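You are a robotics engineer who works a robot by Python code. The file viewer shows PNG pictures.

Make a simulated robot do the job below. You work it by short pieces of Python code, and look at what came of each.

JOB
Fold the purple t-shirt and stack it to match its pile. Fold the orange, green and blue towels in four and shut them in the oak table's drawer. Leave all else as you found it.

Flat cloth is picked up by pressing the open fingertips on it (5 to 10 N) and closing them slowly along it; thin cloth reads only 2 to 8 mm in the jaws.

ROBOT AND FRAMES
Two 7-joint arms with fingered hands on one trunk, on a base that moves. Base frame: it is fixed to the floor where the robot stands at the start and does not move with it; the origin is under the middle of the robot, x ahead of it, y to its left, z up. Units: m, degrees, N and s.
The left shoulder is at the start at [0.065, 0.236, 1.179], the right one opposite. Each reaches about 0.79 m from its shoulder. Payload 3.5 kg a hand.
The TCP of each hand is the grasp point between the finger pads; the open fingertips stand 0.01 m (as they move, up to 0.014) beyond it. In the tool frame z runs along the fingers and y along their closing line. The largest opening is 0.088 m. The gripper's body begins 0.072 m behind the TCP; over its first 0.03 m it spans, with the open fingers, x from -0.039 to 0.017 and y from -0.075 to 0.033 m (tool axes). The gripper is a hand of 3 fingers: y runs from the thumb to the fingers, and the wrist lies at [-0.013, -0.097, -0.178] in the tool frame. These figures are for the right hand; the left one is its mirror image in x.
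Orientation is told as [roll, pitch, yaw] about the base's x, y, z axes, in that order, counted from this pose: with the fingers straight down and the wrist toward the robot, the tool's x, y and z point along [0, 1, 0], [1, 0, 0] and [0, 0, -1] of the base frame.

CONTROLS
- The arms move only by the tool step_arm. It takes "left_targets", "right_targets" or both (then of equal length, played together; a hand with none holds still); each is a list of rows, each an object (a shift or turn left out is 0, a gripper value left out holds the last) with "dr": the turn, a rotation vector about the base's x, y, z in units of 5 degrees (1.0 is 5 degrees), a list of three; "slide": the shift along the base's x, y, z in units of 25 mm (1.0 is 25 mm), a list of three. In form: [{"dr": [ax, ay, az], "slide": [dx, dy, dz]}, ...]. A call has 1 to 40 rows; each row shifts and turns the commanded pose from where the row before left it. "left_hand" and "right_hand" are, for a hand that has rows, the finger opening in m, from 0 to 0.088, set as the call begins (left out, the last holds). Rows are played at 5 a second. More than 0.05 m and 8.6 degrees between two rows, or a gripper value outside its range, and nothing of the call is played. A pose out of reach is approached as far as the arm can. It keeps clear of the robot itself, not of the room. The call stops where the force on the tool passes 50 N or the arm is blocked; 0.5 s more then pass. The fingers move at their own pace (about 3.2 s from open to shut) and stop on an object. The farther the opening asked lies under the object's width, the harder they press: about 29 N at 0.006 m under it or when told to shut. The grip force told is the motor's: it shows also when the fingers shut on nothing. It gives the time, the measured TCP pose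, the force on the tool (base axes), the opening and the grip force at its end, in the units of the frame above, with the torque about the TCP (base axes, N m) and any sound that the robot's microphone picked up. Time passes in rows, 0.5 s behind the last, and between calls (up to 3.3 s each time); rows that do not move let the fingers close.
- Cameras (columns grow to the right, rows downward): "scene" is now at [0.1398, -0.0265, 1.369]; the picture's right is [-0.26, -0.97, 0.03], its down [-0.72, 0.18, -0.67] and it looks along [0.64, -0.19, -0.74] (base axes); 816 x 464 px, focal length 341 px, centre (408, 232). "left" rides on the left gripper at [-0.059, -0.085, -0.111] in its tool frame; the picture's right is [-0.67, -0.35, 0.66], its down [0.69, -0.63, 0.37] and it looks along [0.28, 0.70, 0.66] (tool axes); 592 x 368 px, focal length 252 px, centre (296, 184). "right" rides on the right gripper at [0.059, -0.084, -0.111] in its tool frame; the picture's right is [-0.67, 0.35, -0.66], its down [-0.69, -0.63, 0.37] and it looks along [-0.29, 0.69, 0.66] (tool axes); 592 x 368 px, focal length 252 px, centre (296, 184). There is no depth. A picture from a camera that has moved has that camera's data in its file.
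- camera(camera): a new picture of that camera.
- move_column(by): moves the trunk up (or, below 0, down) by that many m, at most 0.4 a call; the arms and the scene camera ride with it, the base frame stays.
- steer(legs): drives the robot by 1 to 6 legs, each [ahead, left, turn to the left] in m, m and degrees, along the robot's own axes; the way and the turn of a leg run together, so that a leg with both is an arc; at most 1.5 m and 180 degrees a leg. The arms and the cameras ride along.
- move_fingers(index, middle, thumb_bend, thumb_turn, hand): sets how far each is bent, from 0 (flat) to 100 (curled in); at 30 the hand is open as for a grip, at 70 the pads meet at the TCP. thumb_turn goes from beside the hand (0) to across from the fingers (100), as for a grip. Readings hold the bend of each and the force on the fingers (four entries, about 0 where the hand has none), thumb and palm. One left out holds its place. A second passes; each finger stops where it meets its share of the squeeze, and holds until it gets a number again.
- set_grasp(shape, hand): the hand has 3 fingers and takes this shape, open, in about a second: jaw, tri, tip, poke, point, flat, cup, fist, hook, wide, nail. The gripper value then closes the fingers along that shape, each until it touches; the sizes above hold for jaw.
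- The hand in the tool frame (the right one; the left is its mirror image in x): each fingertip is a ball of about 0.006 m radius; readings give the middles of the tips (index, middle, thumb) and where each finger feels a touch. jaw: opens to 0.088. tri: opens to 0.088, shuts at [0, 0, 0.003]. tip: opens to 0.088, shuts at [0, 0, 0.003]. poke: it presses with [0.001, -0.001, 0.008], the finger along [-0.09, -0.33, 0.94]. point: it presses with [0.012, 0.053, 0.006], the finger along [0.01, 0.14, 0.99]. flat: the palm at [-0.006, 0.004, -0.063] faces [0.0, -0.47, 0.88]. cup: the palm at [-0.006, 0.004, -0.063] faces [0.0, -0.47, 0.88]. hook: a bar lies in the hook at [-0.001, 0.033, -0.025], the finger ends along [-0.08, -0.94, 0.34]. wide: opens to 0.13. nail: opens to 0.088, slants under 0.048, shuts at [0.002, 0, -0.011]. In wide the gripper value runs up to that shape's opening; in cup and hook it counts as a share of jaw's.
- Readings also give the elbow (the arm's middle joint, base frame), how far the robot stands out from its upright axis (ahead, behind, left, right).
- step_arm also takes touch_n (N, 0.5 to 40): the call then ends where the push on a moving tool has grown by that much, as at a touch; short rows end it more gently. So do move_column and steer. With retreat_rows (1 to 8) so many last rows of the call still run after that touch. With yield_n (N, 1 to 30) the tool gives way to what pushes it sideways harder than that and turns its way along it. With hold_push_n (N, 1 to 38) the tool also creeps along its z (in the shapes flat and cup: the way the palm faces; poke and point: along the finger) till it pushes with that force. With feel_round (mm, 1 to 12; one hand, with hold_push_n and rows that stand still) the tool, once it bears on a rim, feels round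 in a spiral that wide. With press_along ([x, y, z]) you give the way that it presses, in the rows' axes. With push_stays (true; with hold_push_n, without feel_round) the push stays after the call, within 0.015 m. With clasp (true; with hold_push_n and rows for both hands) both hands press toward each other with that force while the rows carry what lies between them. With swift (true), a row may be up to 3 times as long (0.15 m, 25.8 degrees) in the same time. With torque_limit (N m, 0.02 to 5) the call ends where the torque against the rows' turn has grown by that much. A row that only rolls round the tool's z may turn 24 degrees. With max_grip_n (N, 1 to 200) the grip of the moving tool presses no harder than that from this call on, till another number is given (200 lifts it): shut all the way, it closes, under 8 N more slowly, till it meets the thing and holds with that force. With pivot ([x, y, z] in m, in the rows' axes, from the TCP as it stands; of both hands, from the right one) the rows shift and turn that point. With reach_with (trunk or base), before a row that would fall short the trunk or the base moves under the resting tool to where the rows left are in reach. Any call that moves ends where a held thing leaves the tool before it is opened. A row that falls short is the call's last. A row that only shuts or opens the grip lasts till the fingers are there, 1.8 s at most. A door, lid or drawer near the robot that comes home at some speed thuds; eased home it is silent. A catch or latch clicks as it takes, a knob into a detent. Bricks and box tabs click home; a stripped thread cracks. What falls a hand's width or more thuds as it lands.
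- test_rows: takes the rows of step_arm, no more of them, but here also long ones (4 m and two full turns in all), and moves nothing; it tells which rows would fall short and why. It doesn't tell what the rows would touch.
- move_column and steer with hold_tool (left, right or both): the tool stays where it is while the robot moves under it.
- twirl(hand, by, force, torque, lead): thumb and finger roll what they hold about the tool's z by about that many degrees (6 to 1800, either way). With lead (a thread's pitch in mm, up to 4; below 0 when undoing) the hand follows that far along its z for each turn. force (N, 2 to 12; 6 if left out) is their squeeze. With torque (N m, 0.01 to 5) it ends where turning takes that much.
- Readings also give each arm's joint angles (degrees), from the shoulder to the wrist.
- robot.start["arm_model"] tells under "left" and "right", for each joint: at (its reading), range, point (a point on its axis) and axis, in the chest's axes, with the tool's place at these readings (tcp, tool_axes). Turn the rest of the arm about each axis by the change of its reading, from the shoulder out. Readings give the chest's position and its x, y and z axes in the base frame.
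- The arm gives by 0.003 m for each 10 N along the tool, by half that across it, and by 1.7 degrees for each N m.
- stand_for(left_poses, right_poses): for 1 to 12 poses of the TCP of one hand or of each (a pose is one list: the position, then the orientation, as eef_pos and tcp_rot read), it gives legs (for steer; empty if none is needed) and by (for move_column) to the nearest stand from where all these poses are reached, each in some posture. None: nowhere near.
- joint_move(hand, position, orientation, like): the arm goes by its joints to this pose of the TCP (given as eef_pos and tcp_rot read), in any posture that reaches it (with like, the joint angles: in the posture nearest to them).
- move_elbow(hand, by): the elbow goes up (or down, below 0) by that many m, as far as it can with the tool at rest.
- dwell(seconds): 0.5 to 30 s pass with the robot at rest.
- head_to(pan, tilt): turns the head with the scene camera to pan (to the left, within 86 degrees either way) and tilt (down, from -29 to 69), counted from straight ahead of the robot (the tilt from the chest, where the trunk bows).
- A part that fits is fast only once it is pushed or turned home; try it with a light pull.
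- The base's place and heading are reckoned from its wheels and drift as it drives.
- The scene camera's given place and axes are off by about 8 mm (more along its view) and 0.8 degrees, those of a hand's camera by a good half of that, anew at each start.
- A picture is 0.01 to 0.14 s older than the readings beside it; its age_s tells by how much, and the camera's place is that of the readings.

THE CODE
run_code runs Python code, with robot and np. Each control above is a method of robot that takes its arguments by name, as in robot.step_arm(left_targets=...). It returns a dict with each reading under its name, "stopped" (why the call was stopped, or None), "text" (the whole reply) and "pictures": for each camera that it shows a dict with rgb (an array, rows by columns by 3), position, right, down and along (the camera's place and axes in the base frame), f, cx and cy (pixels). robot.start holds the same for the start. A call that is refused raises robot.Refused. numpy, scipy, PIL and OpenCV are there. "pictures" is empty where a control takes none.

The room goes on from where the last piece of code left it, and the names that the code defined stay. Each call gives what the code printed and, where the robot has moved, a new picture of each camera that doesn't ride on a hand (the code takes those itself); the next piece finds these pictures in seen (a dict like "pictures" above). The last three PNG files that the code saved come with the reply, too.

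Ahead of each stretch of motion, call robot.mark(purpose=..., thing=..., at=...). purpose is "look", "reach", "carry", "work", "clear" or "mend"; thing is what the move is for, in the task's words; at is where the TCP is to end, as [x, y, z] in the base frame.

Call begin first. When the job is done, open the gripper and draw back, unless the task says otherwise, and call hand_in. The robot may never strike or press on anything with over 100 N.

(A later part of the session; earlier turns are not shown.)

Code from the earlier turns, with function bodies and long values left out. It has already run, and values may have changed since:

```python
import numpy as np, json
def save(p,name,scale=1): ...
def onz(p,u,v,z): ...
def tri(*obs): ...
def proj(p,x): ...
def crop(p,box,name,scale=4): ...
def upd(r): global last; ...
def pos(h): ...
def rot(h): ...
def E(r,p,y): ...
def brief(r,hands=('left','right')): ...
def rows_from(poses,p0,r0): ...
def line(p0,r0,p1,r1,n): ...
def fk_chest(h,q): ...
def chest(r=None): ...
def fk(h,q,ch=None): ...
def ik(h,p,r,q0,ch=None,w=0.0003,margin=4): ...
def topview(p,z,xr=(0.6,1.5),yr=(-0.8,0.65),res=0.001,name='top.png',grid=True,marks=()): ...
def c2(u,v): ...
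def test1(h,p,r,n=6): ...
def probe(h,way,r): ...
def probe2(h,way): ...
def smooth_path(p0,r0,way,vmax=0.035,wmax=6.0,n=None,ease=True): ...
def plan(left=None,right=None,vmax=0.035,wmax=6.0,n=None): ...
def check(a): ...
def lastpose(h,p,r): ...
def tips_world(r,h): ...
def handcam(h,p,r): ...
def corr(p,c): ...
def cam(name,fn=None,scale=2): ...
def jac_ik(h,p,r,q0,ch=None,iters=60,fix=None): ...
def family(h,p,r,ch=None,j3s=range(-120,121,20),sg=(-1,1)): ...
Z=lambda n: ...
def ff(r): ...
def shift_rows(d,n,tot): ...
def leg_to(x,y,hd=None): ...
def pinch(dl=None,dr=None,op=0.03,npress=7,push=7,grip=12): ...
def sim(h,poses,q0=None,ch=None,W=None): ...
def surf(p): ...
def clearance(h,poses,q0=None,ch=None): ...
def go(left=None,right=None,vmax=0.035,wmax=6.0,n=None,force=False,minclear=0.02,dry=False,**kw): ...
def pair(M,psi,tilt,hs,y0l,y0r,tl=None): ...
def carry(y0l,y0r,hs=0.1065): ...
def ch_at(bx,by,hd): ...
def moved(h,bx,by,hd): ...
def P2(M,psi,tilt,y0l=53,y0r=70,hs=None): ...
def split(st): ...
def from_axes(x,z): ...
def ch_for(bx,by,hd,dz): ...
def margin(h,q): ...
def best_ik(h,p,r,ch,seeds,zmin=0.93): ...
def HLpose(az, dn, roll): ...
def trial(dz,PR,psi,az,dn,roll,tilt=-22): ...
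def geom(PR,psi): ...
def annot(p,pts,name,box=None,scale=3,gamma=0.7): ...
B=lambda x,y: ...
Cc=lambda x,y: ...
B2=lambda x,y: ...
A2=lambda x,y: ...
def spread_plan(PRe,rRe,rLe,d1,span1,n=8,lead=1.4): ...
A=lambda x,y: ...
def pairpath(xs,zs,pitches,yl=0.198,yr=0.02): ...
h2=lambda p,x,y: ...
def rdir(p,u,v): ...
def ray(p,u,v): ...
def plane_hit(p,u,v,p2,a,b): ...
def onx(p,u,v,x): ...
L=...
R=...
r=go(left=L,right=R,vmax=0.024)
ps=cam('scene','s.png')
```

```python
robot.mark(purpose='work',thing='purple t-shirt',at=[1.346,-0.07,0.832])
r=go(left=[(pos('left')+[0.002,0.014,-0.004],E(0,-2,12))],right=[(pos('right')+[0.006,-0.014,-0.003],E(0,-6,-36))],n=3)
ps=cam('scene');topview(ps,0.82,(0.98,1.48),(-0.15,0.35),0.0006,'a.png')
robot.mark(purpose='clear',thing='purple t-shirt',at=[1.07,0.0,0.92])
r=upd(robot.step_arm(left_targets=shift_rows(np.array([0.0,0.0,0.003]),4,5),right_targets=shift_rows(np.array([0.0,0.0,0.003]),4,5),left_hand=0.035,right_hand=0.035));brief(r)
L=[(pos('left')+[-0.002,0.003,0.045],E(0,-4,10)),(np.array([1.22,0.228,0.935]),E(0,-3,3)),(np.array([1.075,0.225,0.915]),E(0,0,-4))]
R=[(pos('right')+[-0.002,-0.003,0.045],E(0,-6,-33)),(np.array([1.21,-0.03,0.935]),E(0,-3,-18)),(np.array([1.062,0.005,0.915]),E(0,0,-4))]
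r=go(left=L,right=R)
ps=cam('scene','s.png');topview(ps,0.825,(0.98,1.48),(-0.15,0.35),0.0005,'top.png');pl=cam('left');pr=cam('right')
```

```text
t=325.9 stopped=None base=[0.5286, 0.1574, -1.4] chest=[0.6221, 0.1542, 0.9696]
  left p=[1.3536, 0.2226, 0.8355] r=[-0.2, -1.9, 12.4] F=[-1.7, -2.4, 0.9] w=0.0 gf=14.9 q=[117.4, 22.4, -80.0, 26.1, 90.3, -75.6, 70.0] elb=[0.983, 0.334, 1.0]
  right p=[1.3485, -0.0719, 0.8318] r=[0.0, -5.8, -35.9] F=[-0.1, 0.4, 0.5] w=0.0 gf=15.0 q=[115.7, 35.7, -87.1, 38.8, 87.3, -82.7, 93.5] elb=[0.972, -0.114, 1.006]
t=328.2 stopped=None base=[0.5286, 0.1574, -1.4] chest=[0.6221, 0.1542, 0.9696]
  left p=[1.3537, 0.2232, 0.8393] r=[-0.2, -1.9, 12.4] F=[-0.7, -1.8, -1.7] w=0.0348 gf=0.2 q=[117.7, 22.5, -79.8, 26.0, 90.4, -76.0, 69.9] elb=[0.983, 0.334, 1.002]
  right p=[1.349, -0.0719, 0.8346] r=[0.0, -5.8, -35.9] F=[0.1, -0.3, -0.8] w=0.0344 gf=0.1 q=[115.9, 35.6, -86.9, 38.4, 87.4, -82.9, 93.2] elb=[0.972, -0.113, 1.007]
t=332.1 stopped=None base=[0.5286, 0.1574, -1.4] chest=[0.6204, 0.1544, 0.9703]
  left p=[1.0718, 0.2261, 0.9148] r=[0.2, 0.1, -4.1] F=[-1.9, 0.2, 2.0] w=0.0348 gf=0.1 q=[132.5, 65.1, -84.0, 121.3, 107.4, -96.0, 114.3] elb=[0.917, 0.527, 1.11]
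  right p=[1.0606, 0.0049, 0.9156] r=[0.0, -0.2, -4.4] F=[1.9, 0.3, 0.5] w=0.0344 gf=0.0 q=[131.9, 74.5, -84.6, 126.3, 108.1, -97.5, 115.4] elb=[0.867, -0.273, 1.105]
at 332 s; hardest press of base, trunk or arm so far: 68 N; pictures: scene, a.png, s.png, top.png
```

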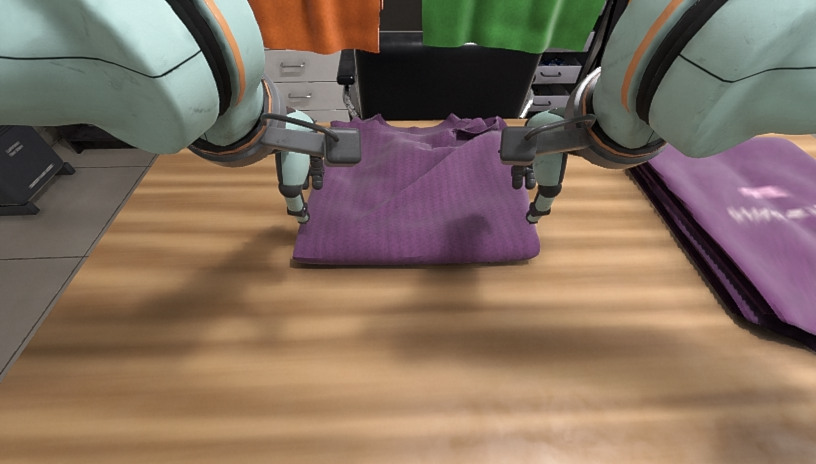

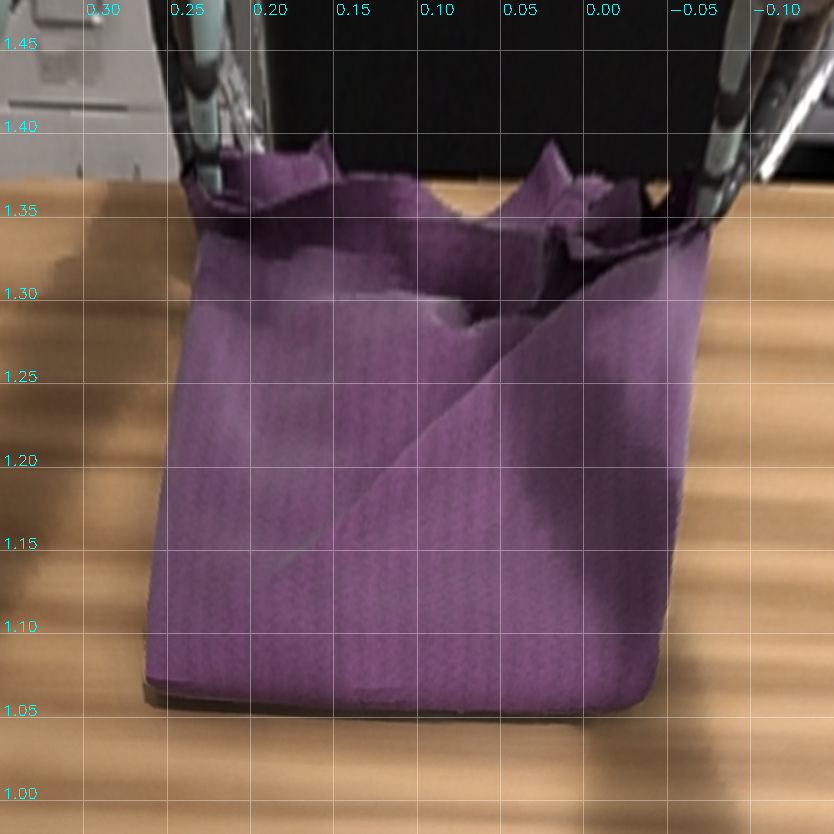

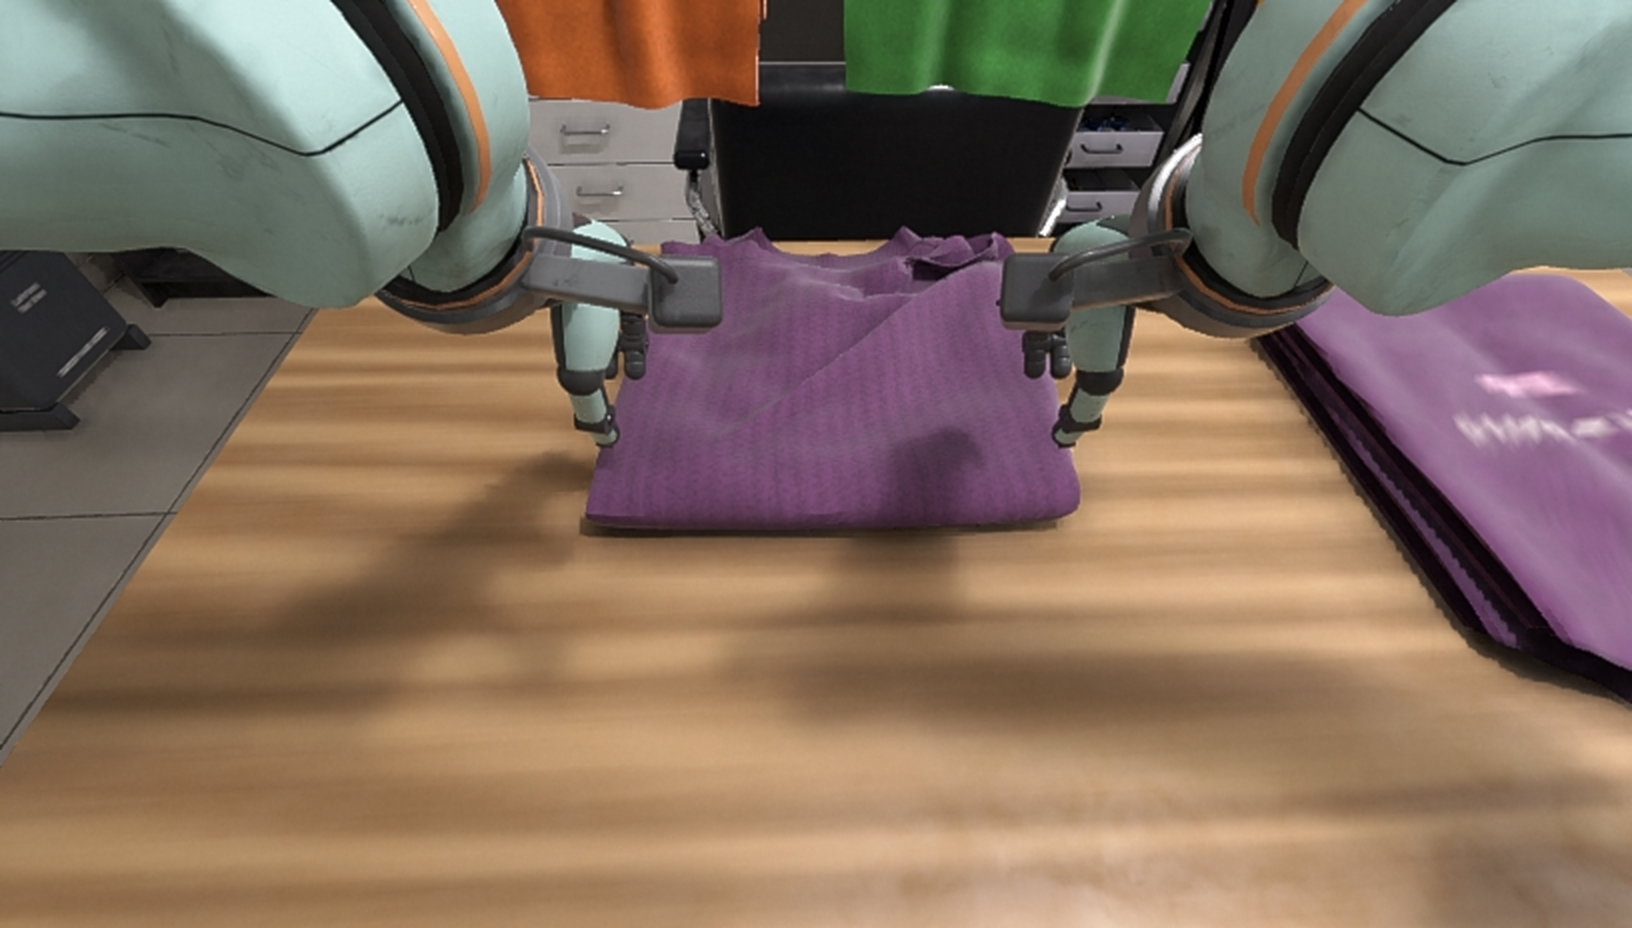

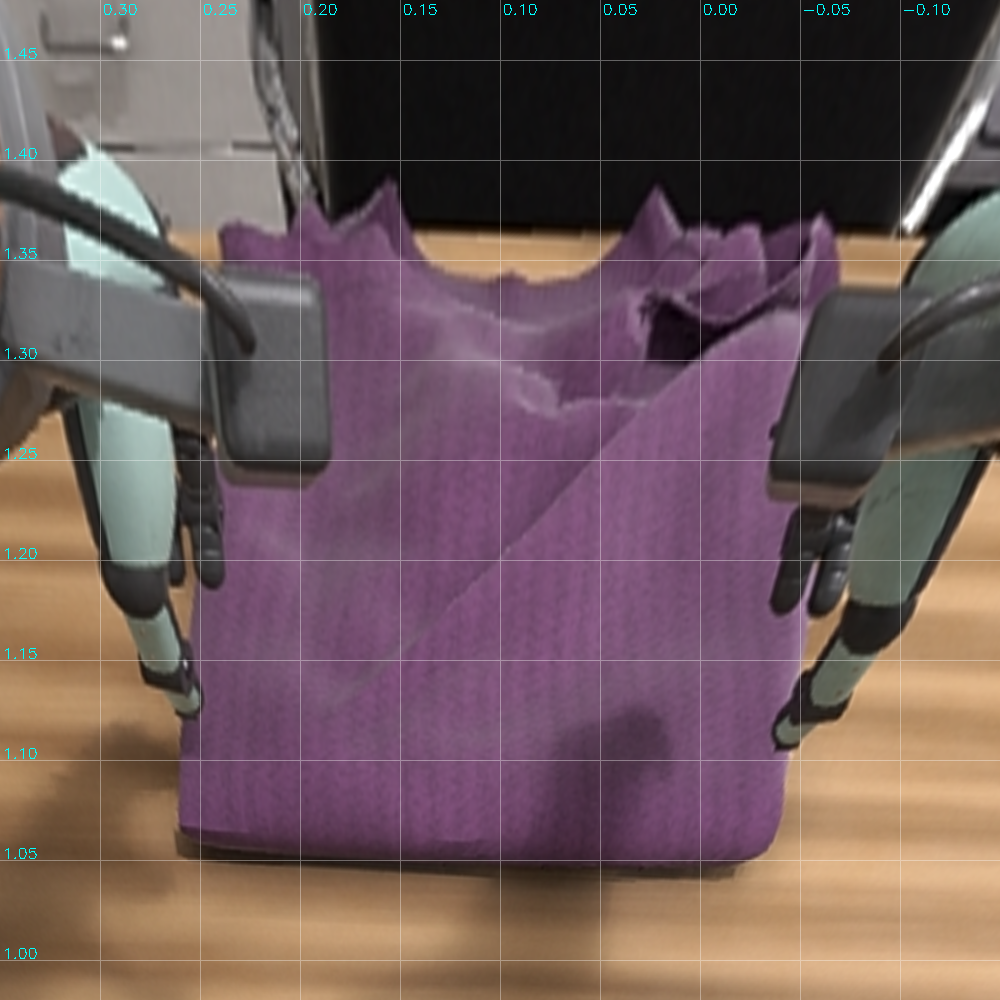

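```python
topview(pl,0.815,(1.0,1.2),(0.1,0.32),0.0004,'a.png');topview(pr,0.815,(1.0,1.2),(-0.1,0.12),0.0004,'b.png')
robot.mark(purpose='reach',thing='purple t-shirt',at=[1.066,0.221,0.818])
r=go(left=[(np.array([1.067,0.222,0.87]),E(0,-4,-3)),(np.array([1.066,0.221,0.828]),E(0,-6,-3))],right=[(np.array([1.058,0.004,0.87]),E(0,-4,-3)),(np.array([1.057,0.004,0.828]),E(0,-6,-3))],vmax=0.02,left_hand=0.06,right_hand=0.06)
ps=cam('scene');pl=cam('left','l.png');pr=cam('right','r.png')
```

```text
t=334.1 stopped=None base=[0.5286, 0.1574, -1.4] chest=[0.6206, 0.1543, 0.9695]
  left p=[1.0648, 0.2211, 0.8279] r=[-0.2, -5.9, -3.2] F=[-1.1, 0.2, -0.4] w=0.0599 gf=0.1 q=[123.1, 61.3, -89.8, 130.6, 85.7, -95.8, 130.6] elb=[0.94, 0.52, 1.067]
  right p=[1.057, 0.0046, 0.8282] r=[-0.1, -5.8, -2.9] F=[0.7, -0.4, 1.9] w=0.0599 gf=0.1 q=[121.0, 72.8, -90.1, 135.6, 84.1, -93.6, 126.3] elb=[0.885, -0.276, 1.064]
at 334 s; hardest press of base, trunk or arm so far: 68 N; pictures: scene, b.png, l.png, r.png
```

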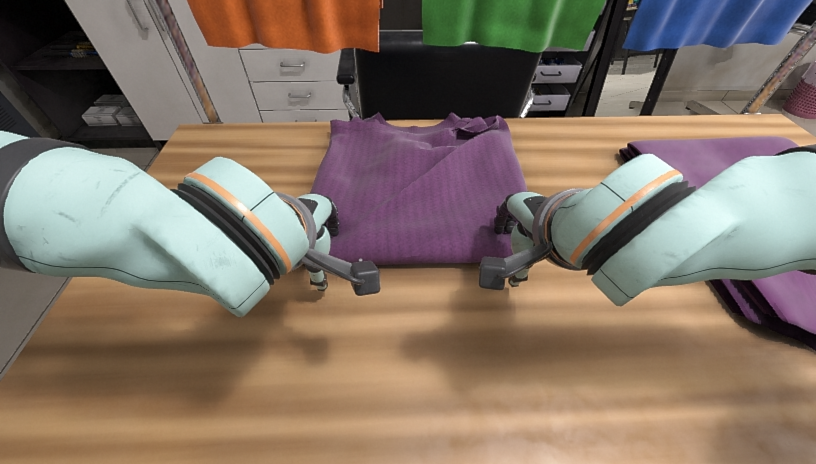

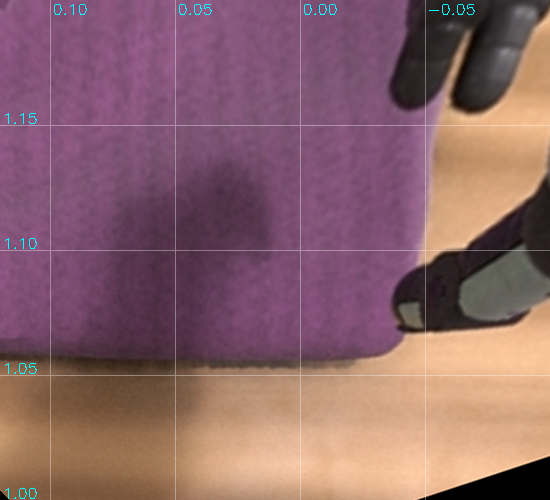

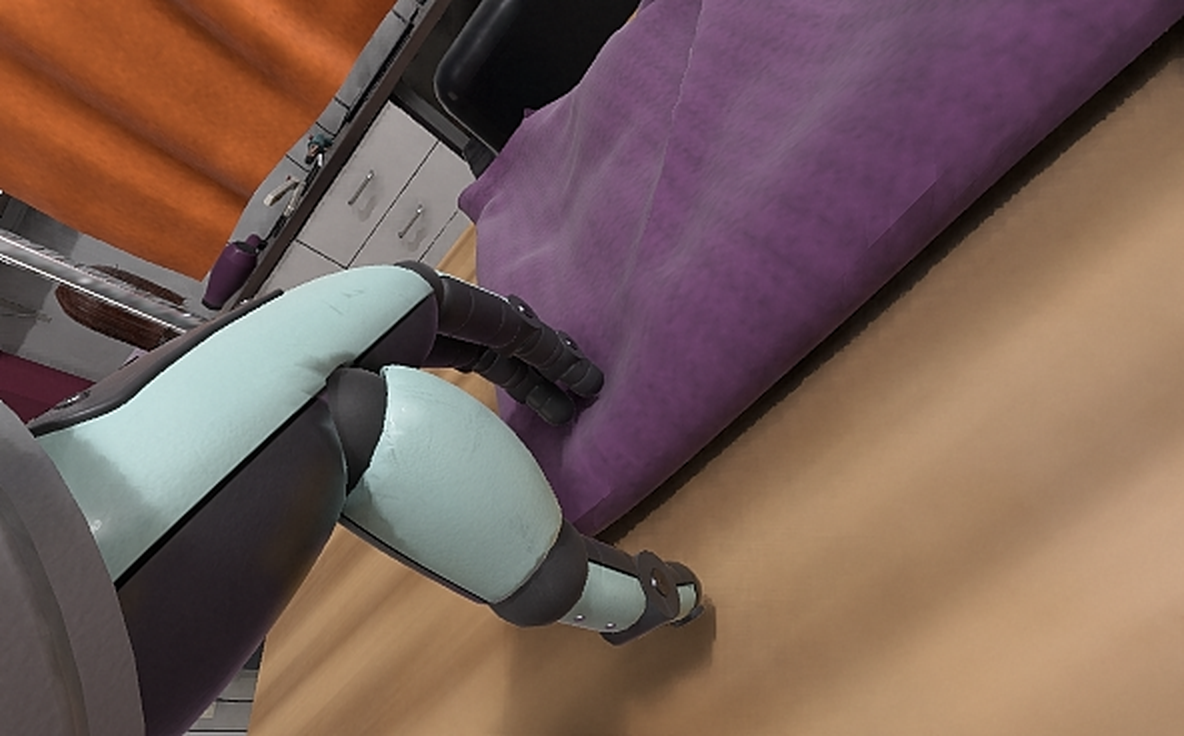

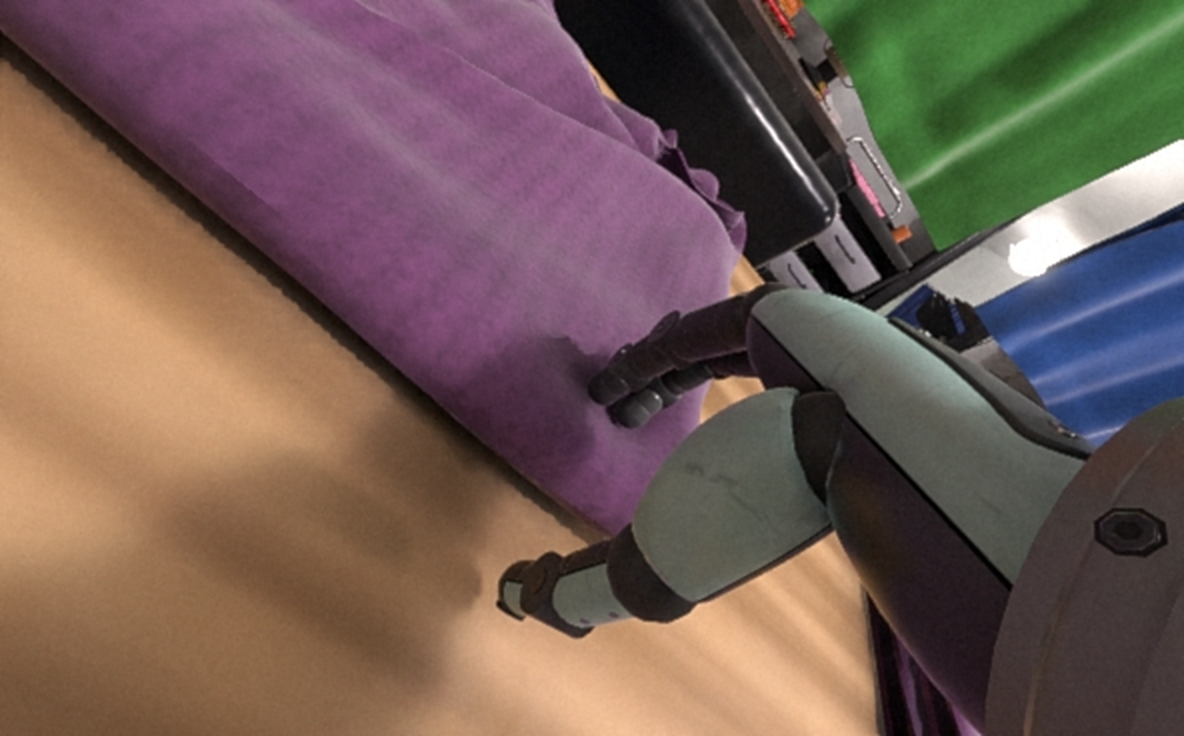

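```python
robot.mark(purpose='carry',thing='purple t-shirt',at=[1.10,0.004,0.94])
r=pinch(dl=np.array([0.028,-0.0015,0]),dr=np.array([0.028,-0.0015,0]),op=0.06,grip=15,npress=9)
pL,pR=pos('left'),pos('right')
r=go(left=[(np.array([pL[0]+0.003,0.22,0.87]),E(0,-6,-3)),(np.array([pL[0]+0.025,0.219,0.945]),E(0,-8,-3))],right=[(np.array([pR[0]+0.003,0.002,0.87]),E(0,-6,-3)),(np.array([pR[0]+0.025,0.002,0.945]),E(0,-8,-3))],vmax=0.02)
print(r['left_fingertips'],r['right_fingertips'])
ps=cam('scene','s.png');pl=cam('left','l.png');pr=cam('right','r.png')
```

```text
t=336.3 stopped=None base=[0.5286, 0.1574, -1.4] chest=[0.6206, 0.1544, 0.9695]
  left p=[1.0664, 0.2204, 0.8159] r=[-0.2, -6.0, -3.2] F=[-2.0, 0.9, 3.0] w=0.0592 gf=0.1 q=[121.5, 60.5, -90.4, 130.4, 83.4, -95.6, 131.3] elb=[0.944, 0.518, 1.059]
  right p=[1.0577, 0.0048, 0.8194] r=[-0.2, -5.8, -2.9] F=[0.9, -0.4, 2.0] w=0.0603 gf=0.0 q=[119.7, 72.2, -90.5, 135.5, 82.3, -93.4, 127.0] elb=[0.887, -0.275, 1.059]
t=337.8 stopped=None base=[0.5286, 0.1574, -1.4] chest=[0.6198, 0.1543, 0.9696]
  left p=[1.0669, 0.2199, 0.8133] r=[-0.2, -6.2, -3.2] F=[-3.0, 0.2, 6.2] w=0.0599 gf=0.1 q=[121.0, 60.3, -90.6, 130.2, 82.6, -95.5, 131.5] elb=[0.945, 0.518, 1.057]
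  right p=[1.0585, 0.0045, 0.815] r=[-0.2, -6.1, -2.9] F=[0.7, -1.0, 3.9] w=0.0603 gf=0.0 q=[118.9, 71.9, -90.7, 135.4, 81.0, -93.3, 127.3] elb=[0.889, -0.275, 1.0559]
t=341.1 stopped=None base=[0.5286, 0.1574, -1.4] chest=[0.6194, 0.1545, 0.9696]
  left p=[1.0935, 0.2196, 0.8165] r=[-0.2, -6.0, -3.1] F=[-0.9, 0.3, 6.2] w=0.0011 gf=14.7 q=[119.8, 60.0, -89.4, 124.5, 82.0, -92.3, 125.2] elb=[0.947, 0.518, 1.052]
  right p=[1.0854, 0.0033, 0.8159] r=[-0.1, -6.0, -2.8] F=[-1.7, -1.6, 5.1] w=0.0056 gf=15.7 q=[117.6, 71.0, -89.7, 129.6, 80.2, -89.9, 121.5] elb=[0.893, -0.273, 1.051]
   tips left [[-0.0087, 0.004, 0.0031], [0.0093, 0.0063, 0.0029], [-0.0016, -0.0121, 0.002]]
   tips right [[0.0051, 0.0058, 0.0022], [-0.0093, 0.0044, 0.0021], [-0.0002, -0.008, 0.002]]
t=343.6 stopped=None base=[0.5286, 0.1574, -1.4] chest=[0.6211, 0.1544, 0.9694]
  left p=[1.1197, 0.2181, 0.9427] r=[0.2, -7.9, -3.2] F=[-0.7, 0.5, -0.1] w=0.0007 gf=15.2 q=[132.1, 62.6, -82.5, 114.6, 100.0, -96.0, 112.0] elb=[0.925, 0.516, 1.108]
  right p=[1.1113, 0.0018, 0.943] r=[0.0, -7.8, -2.9] F=[-1.6, 0.8, -0.1] w=0.0033 gf=14.8 q=[130.5, 73.3, -82.5, 119.4, 100.0, -94.6, 108.3] elb=[0.873, -0.269, 1.101]
[[-0.0087, 0.004, 0.0031], [0.0092, 0.0059, 0.003], [-0.0011, -0.0112, 0.0029]] [[0.0033, 0.0054, 0.002], [-0.0084, 0.0039, 0.0022], [-0.0011, -0.0083, 0.0024]]
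at 344 s; hardest press of base, trunk or arm so far: 68 N; pictures: scene, s.png, l.png, r.png
```

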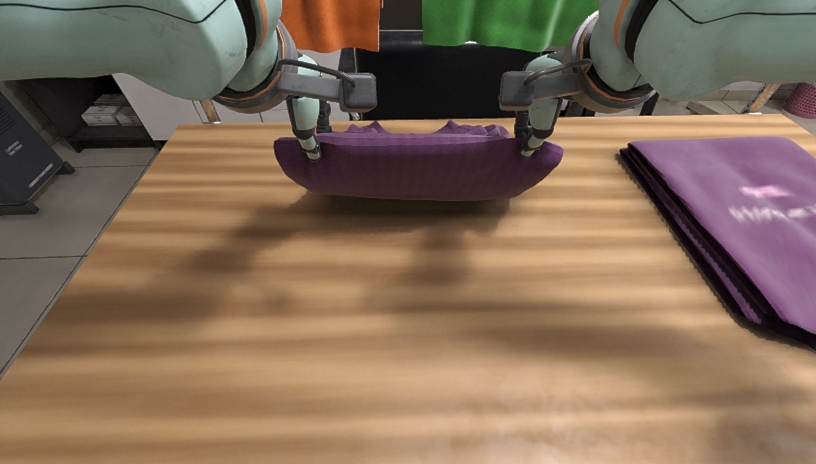

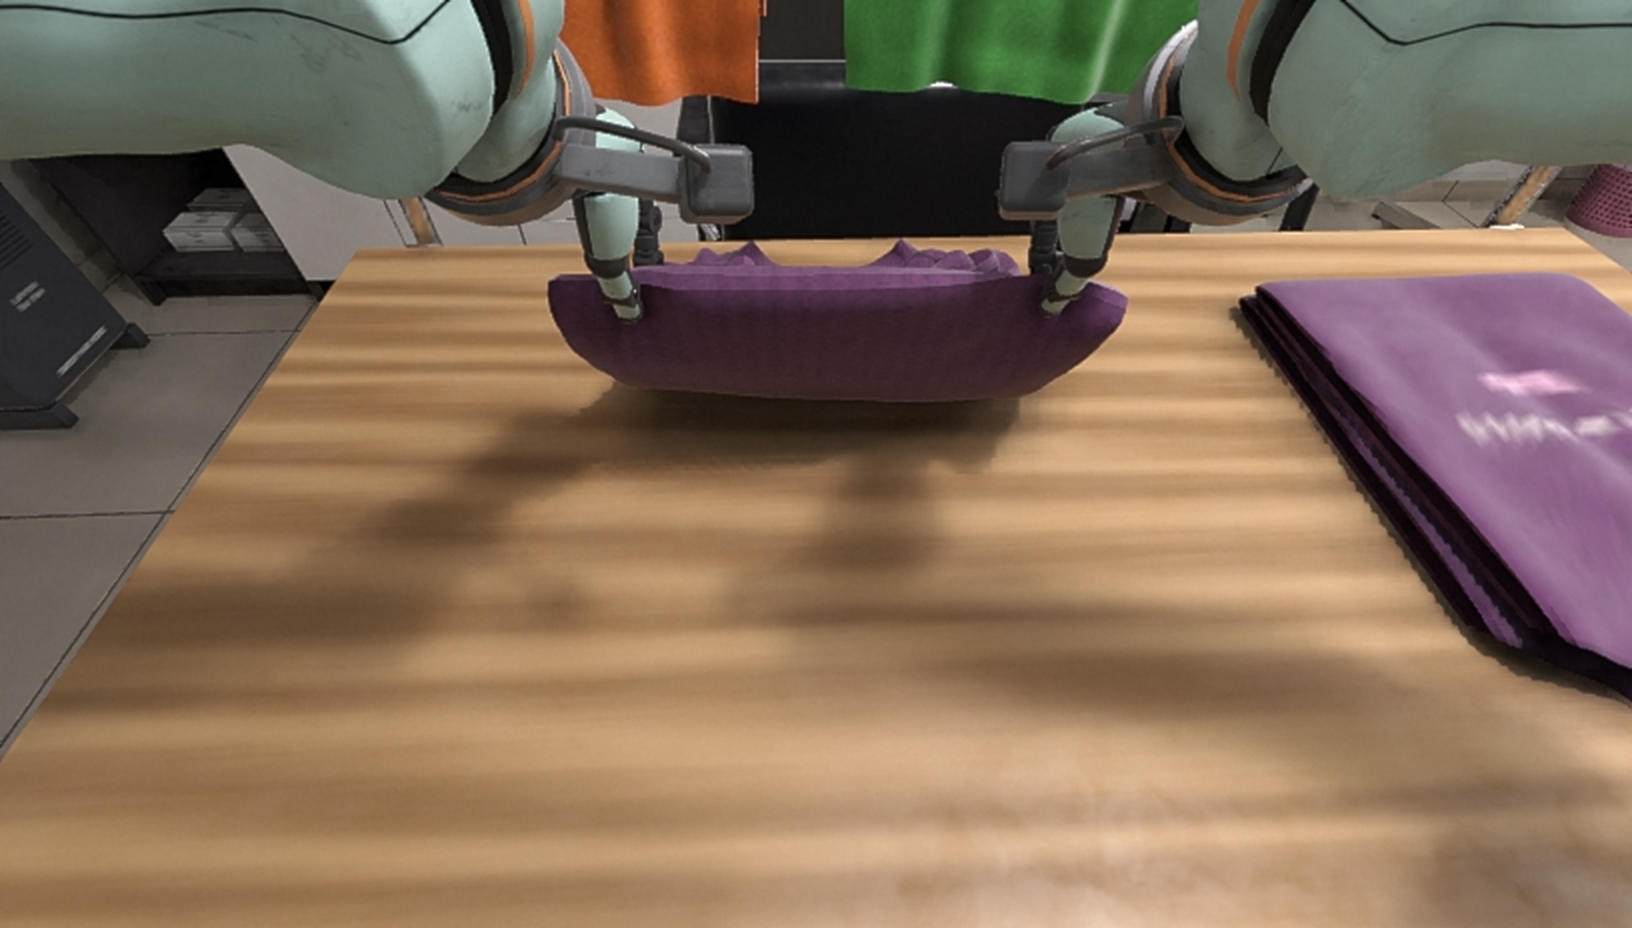

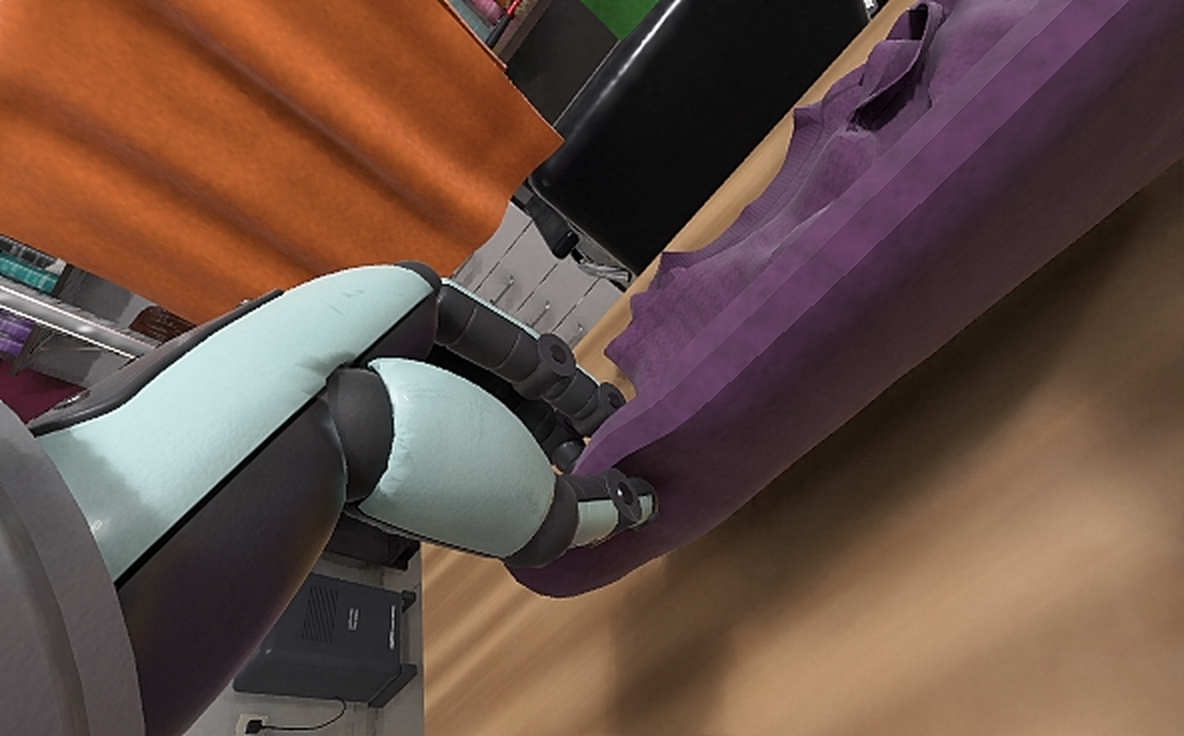

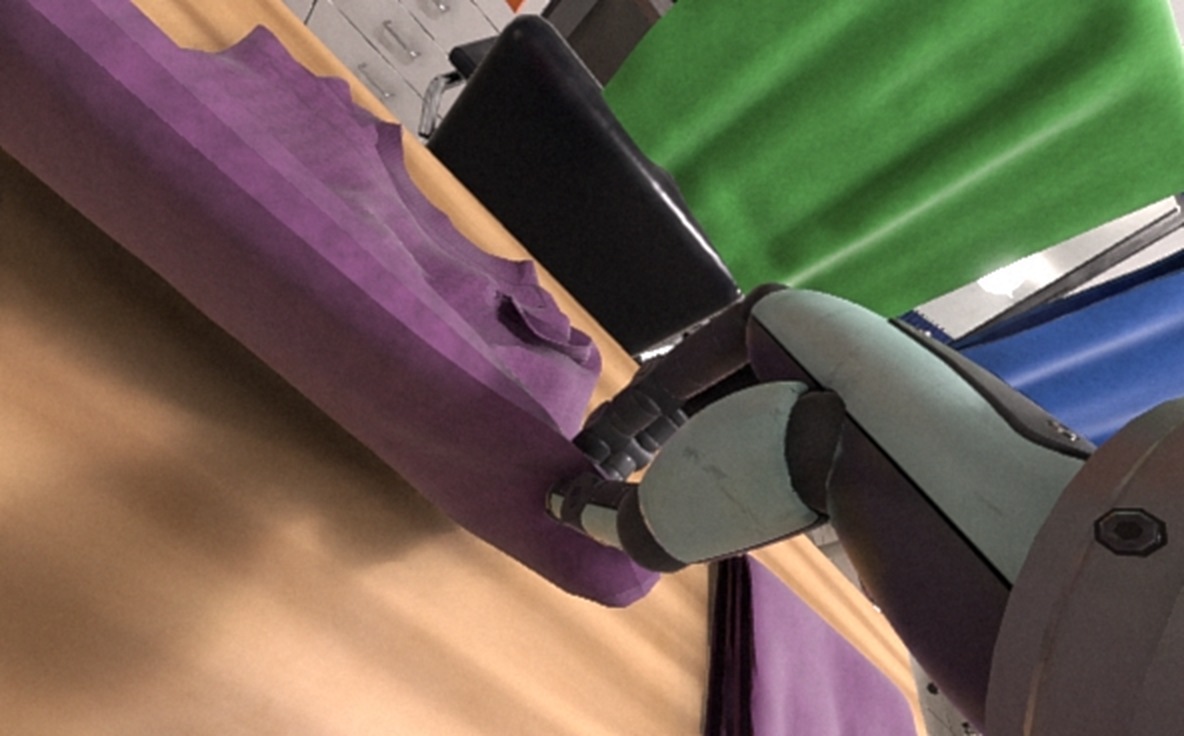

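```python
robot.mark(purpose='carry',thing='purple t-shirt',at=[0.88,-0.41,1.215])
r=go(left=[(np.array([1.165,0.217,1.08]),E(0,-8,-3)),(np.array([1.145,0.218,1.215]),E(0,-8,-3))],right=[(np.array([1.158,0.0,1.08]),E(0,-8,-3)),(np.array([1.139,0.001,1.215]),E(0,-8,-3))],vmax=0.025)
ps=cam('scene','s.png')
print(r['left_finger_force'],r['right_finger_force'])
```

```text
t=348.5 stopped=None base=[0.5286, 0.1574, -1.4] chest=[0.6208, 0.1545, 0.9702]
  left p=[1.1449, 0.2188, 1.2147] r=[-0.2, -8.2, -3.1] F=[-2.4, -0.9, 1.2] w=0.0007 gf=14.8 q=[154.8, 47.3, -74.8, 59.8, 126.4, -117.6, 83.9] elb=[0.889, 0.424, 1.202]
  right p=[1.139, 0.0012, 1.215] r=[0.0, -8.4, -3.3] F=[0.8, 1.8, -1.1] w=0.0033 gf=15.2 q=[155.1, 55.8, -77.6, 65.2, 127.6, -118.0, 83.3] elb=[0.862, -0.171, 1.199]
14.8 15.2
at 349 s; hardest press of base, trunk or arm so far: 68 N; pictures: scene, s.png
```

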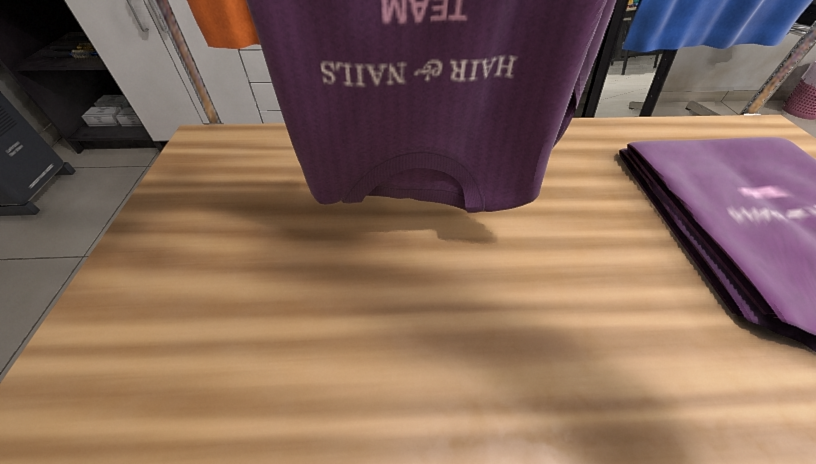

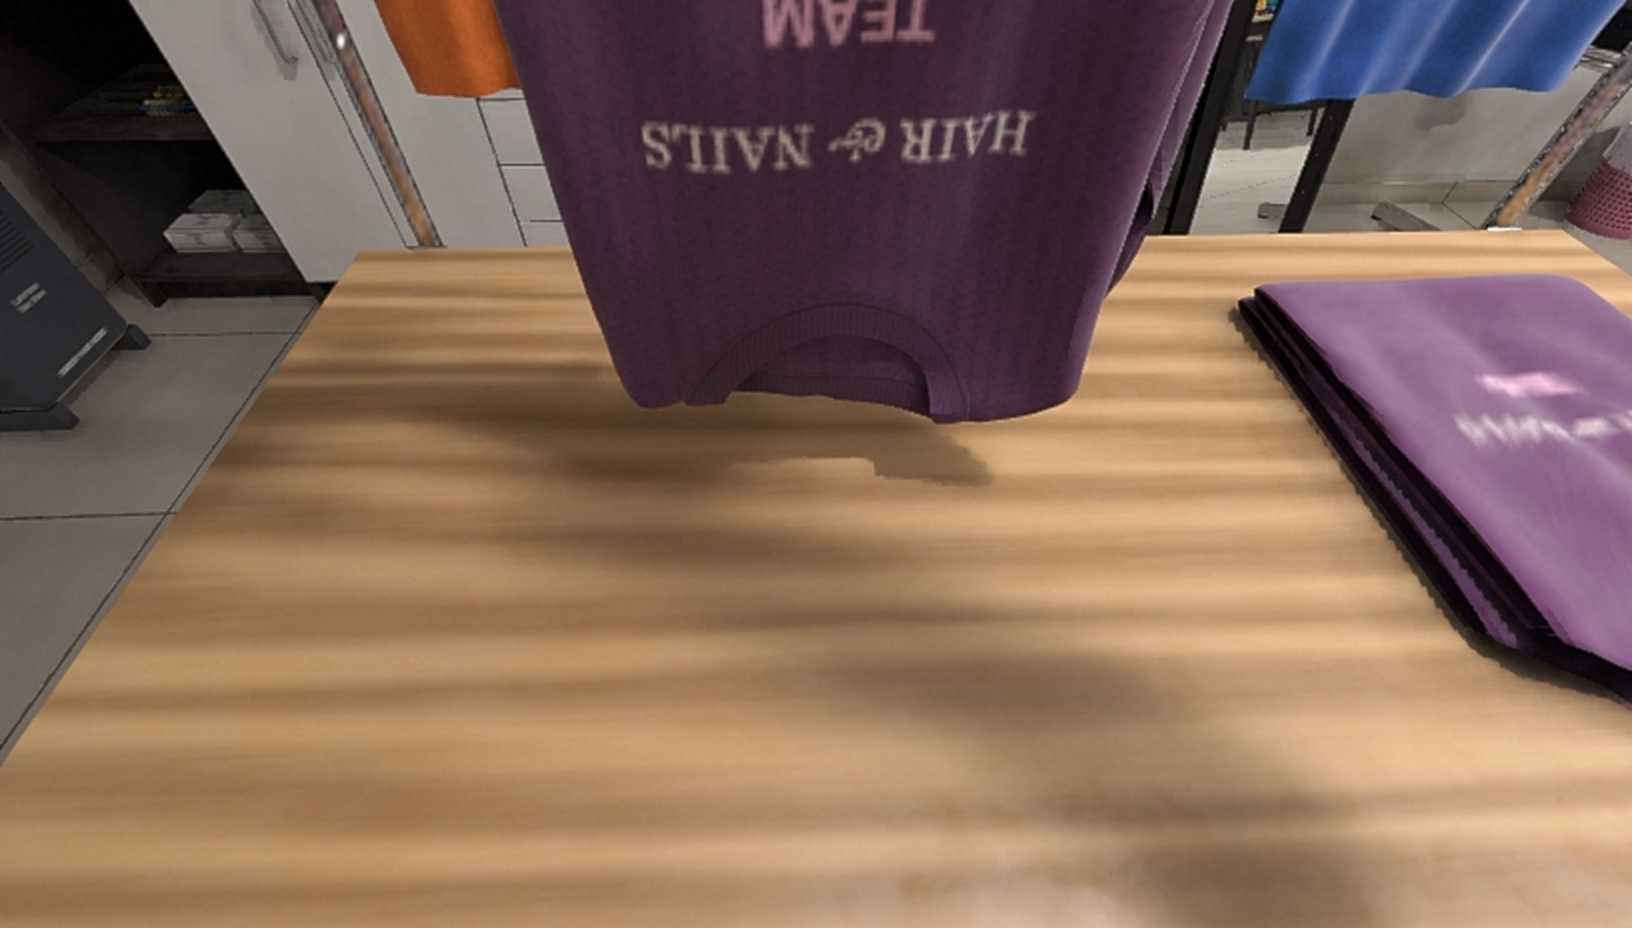

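```python
robot.mark(purpose='carry',thing='purple t-shirt',at=[0.878,-0.49,1.215])
l1=leg_to(0.44,0.155);lt=leg_to(0.267,-0.335)
r=upd(robot.steer(legs=[l1,[lt[0]-l1[0],lt[1]-l1[1],0.0]]));brief(r)
r=upd(robot.dwell(seconds=0.6))
ps=cam('scene','s.png');pl=cam('left','l.png');pr=cam('right','r.png')
```

```text
t=353.0 stopped=None base=[0.2761, -0.3316, -0.5] chest=[0.3663, -0.3317, 0.9703]
  left p=[0.889, -0.2604, 1.2154] r=[-0.1, -8.2, -2.3] F=[-2.1, -2.4, -1.6] w=0.0007 gf=14.9 q=[154.8, 47.3, -74.9, 59.8, 126.5, -117.7, 83.9] elb=[0.63, -0.058, 1.202]
  right p=[0.8865, -0.4778, 1.2152] r=[0.1, -8.4, -2.5] F=[0.7, 0.4, -0.6] w=0.0033 gf=15.6 q=[155.1, 55.9, -77.6, 65.2, 127.6, -118.0, 83.3] elb=[0.612, -0.653, 1.199]
at 355 s; hardest press of base, trunk or arm so far: 68 N; pictures: scene, s.png, l.png, r.png
```

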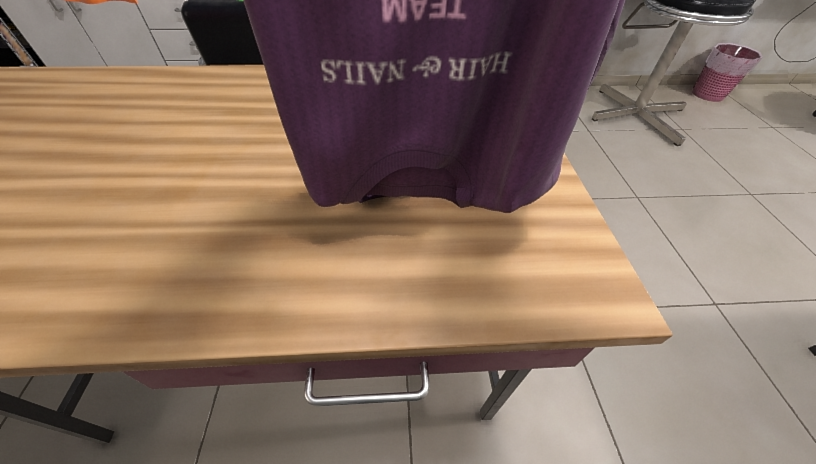

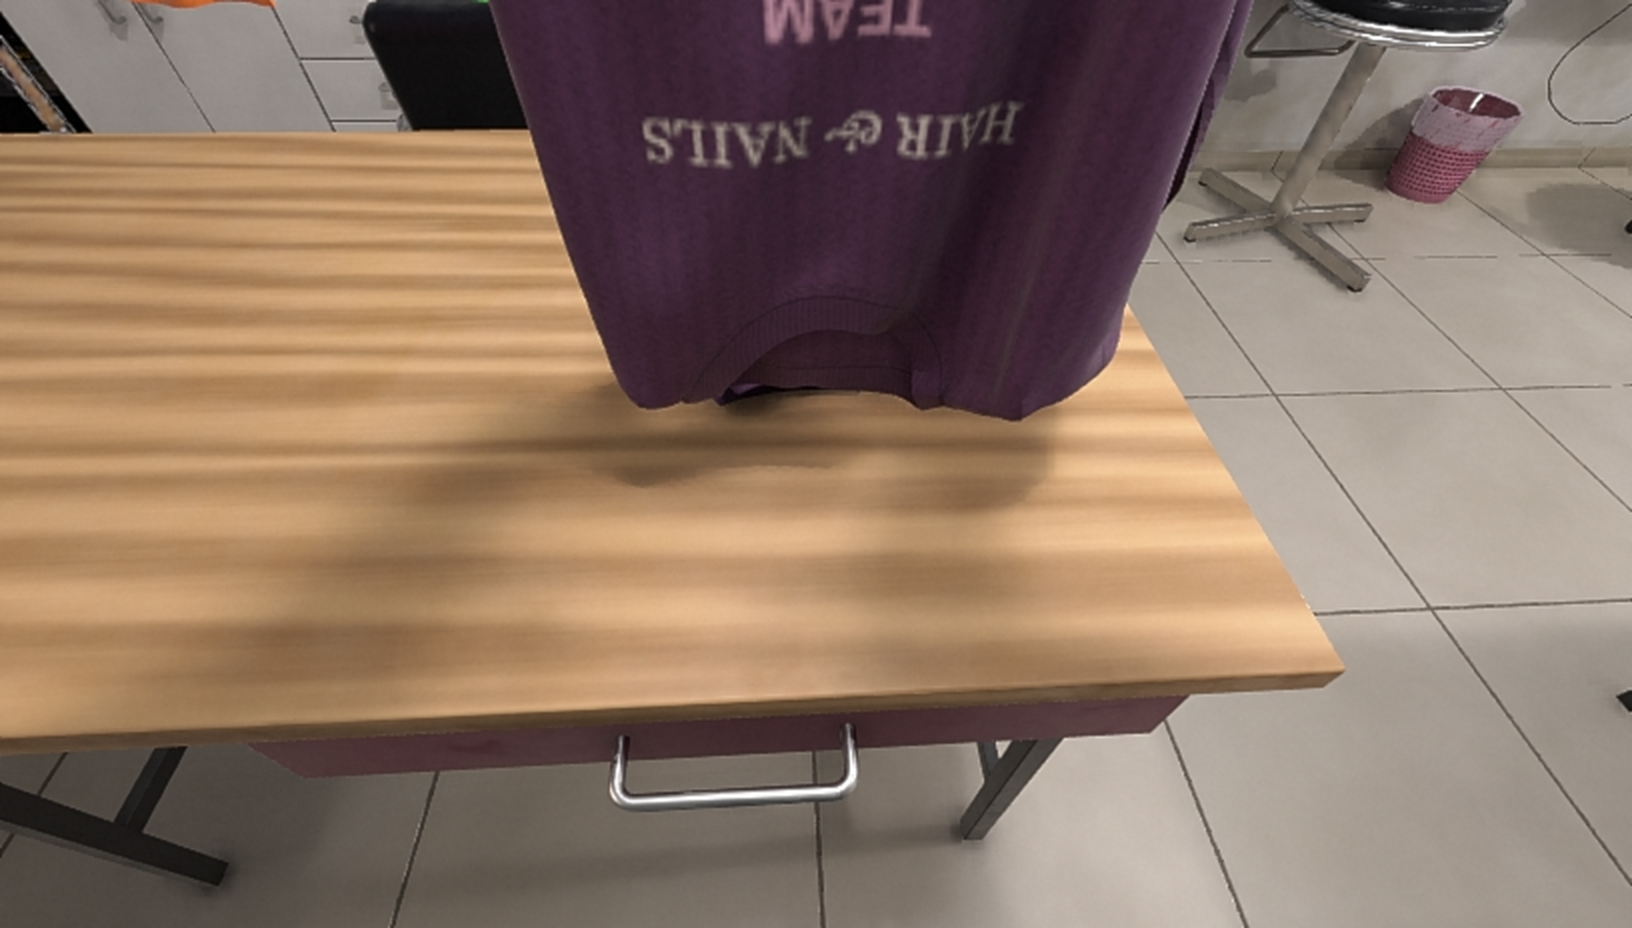

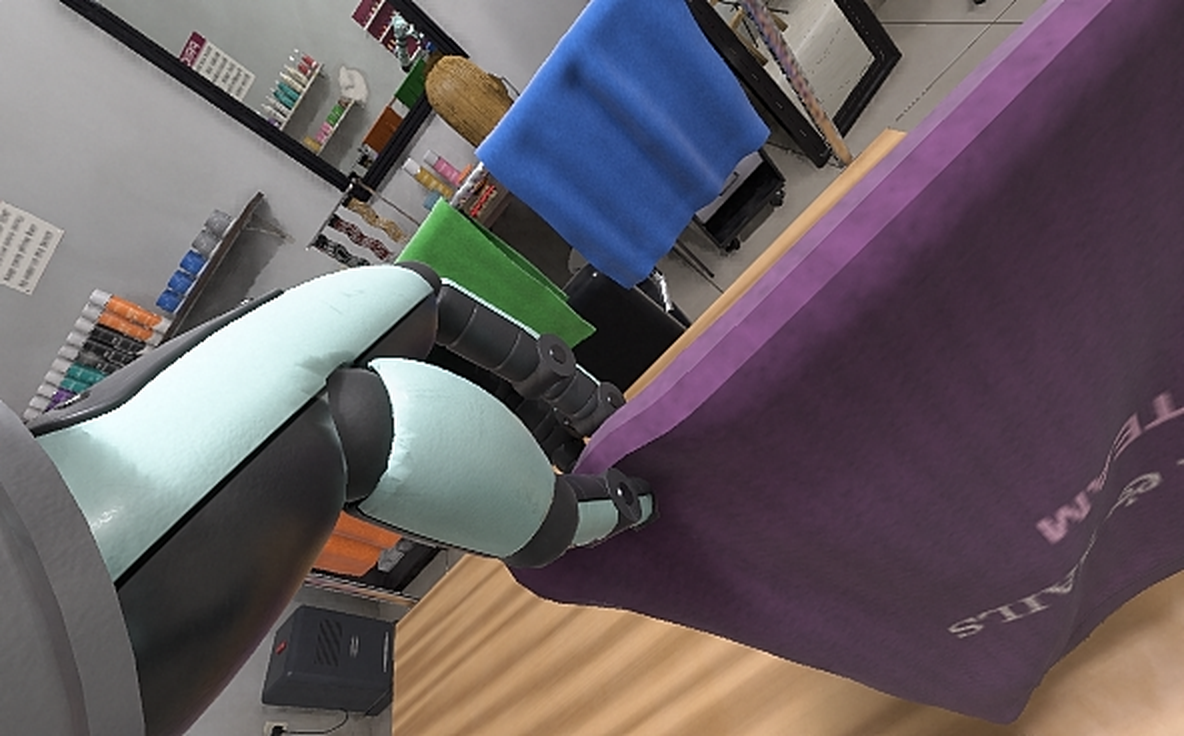

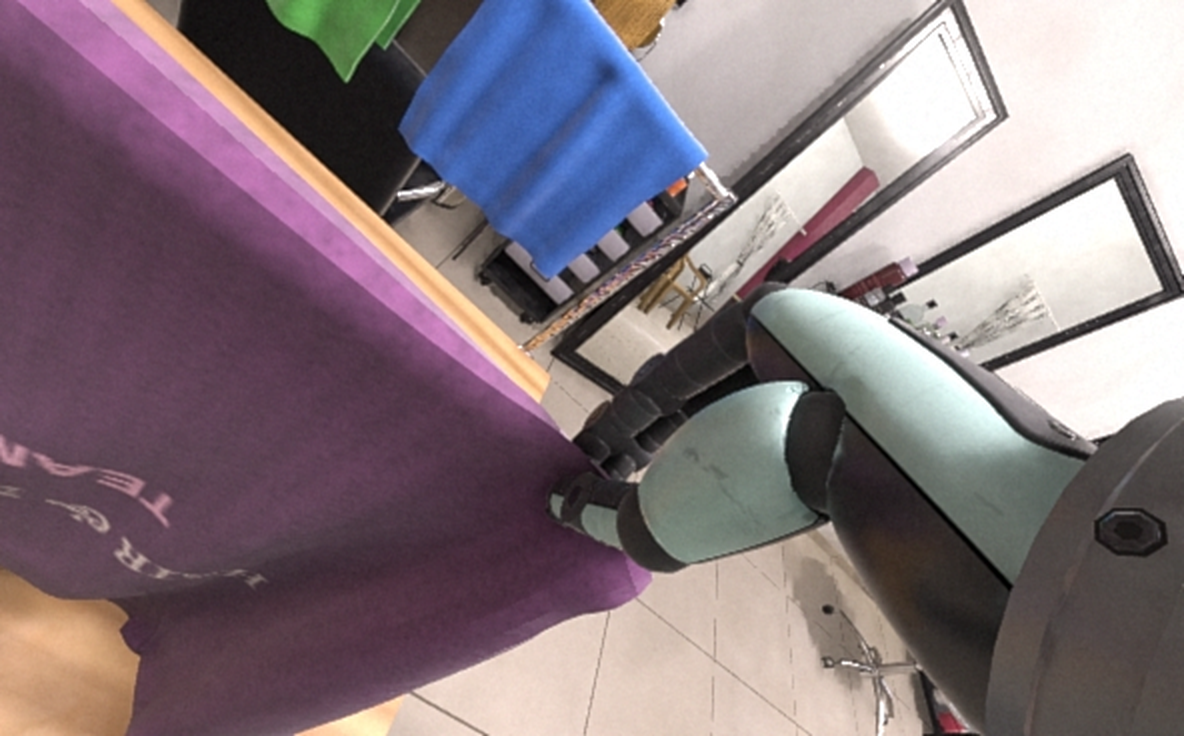

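```python
ps2=cam('scene');pl2=cam('left');pr2=cam('right')
annot(ps2,[],'a.png',(230,0,650,230),3.5,0.5)
annot(pr2,[],'b.png',(0,200,340,368),4,0.6)
print('table corner',onz(ps2,1343/2,671/2,0.802),'edge',onz(ps2,0,738/2,0.802),onz(ps2,1128/2,308/2,0.802))
print('shL',tri(h2(ps2,648,408),h2(pl2,1012,722)))
print('neckR',tri(h2(ps2,925,408),h2(pr2,122,635)))
print('H',tri(h2(ps2,1020,103),h2(pr2,265,580)),'S',tri(h2(ps2,645,140),h2(pl2,955,630)))
```

```text
table corner [ 0.7055703  -0.63553217  0.802     ] edge [0.70200781 0.05263094 0.802     ] [ 1.03458407 -0.63560747  0.802     ]
shL (array([ 0.8465, -0.2575,  0.8767]), [0.0021, 0.0021])
neckR (array([ 0.8669, -0.4226,  0.8524]), [0.0032, 0.0032])
H (array([ 0.879 , -0.4464,  1.0282]), [0.0003, 0.0003]) S (array([ 0.8622, -0.281 ,  1.0202]), [0.0002, 0.0002])
at 359 s; hardest press of base, trunk or arm so far: 68 N; pictures: a.png, b.png
```

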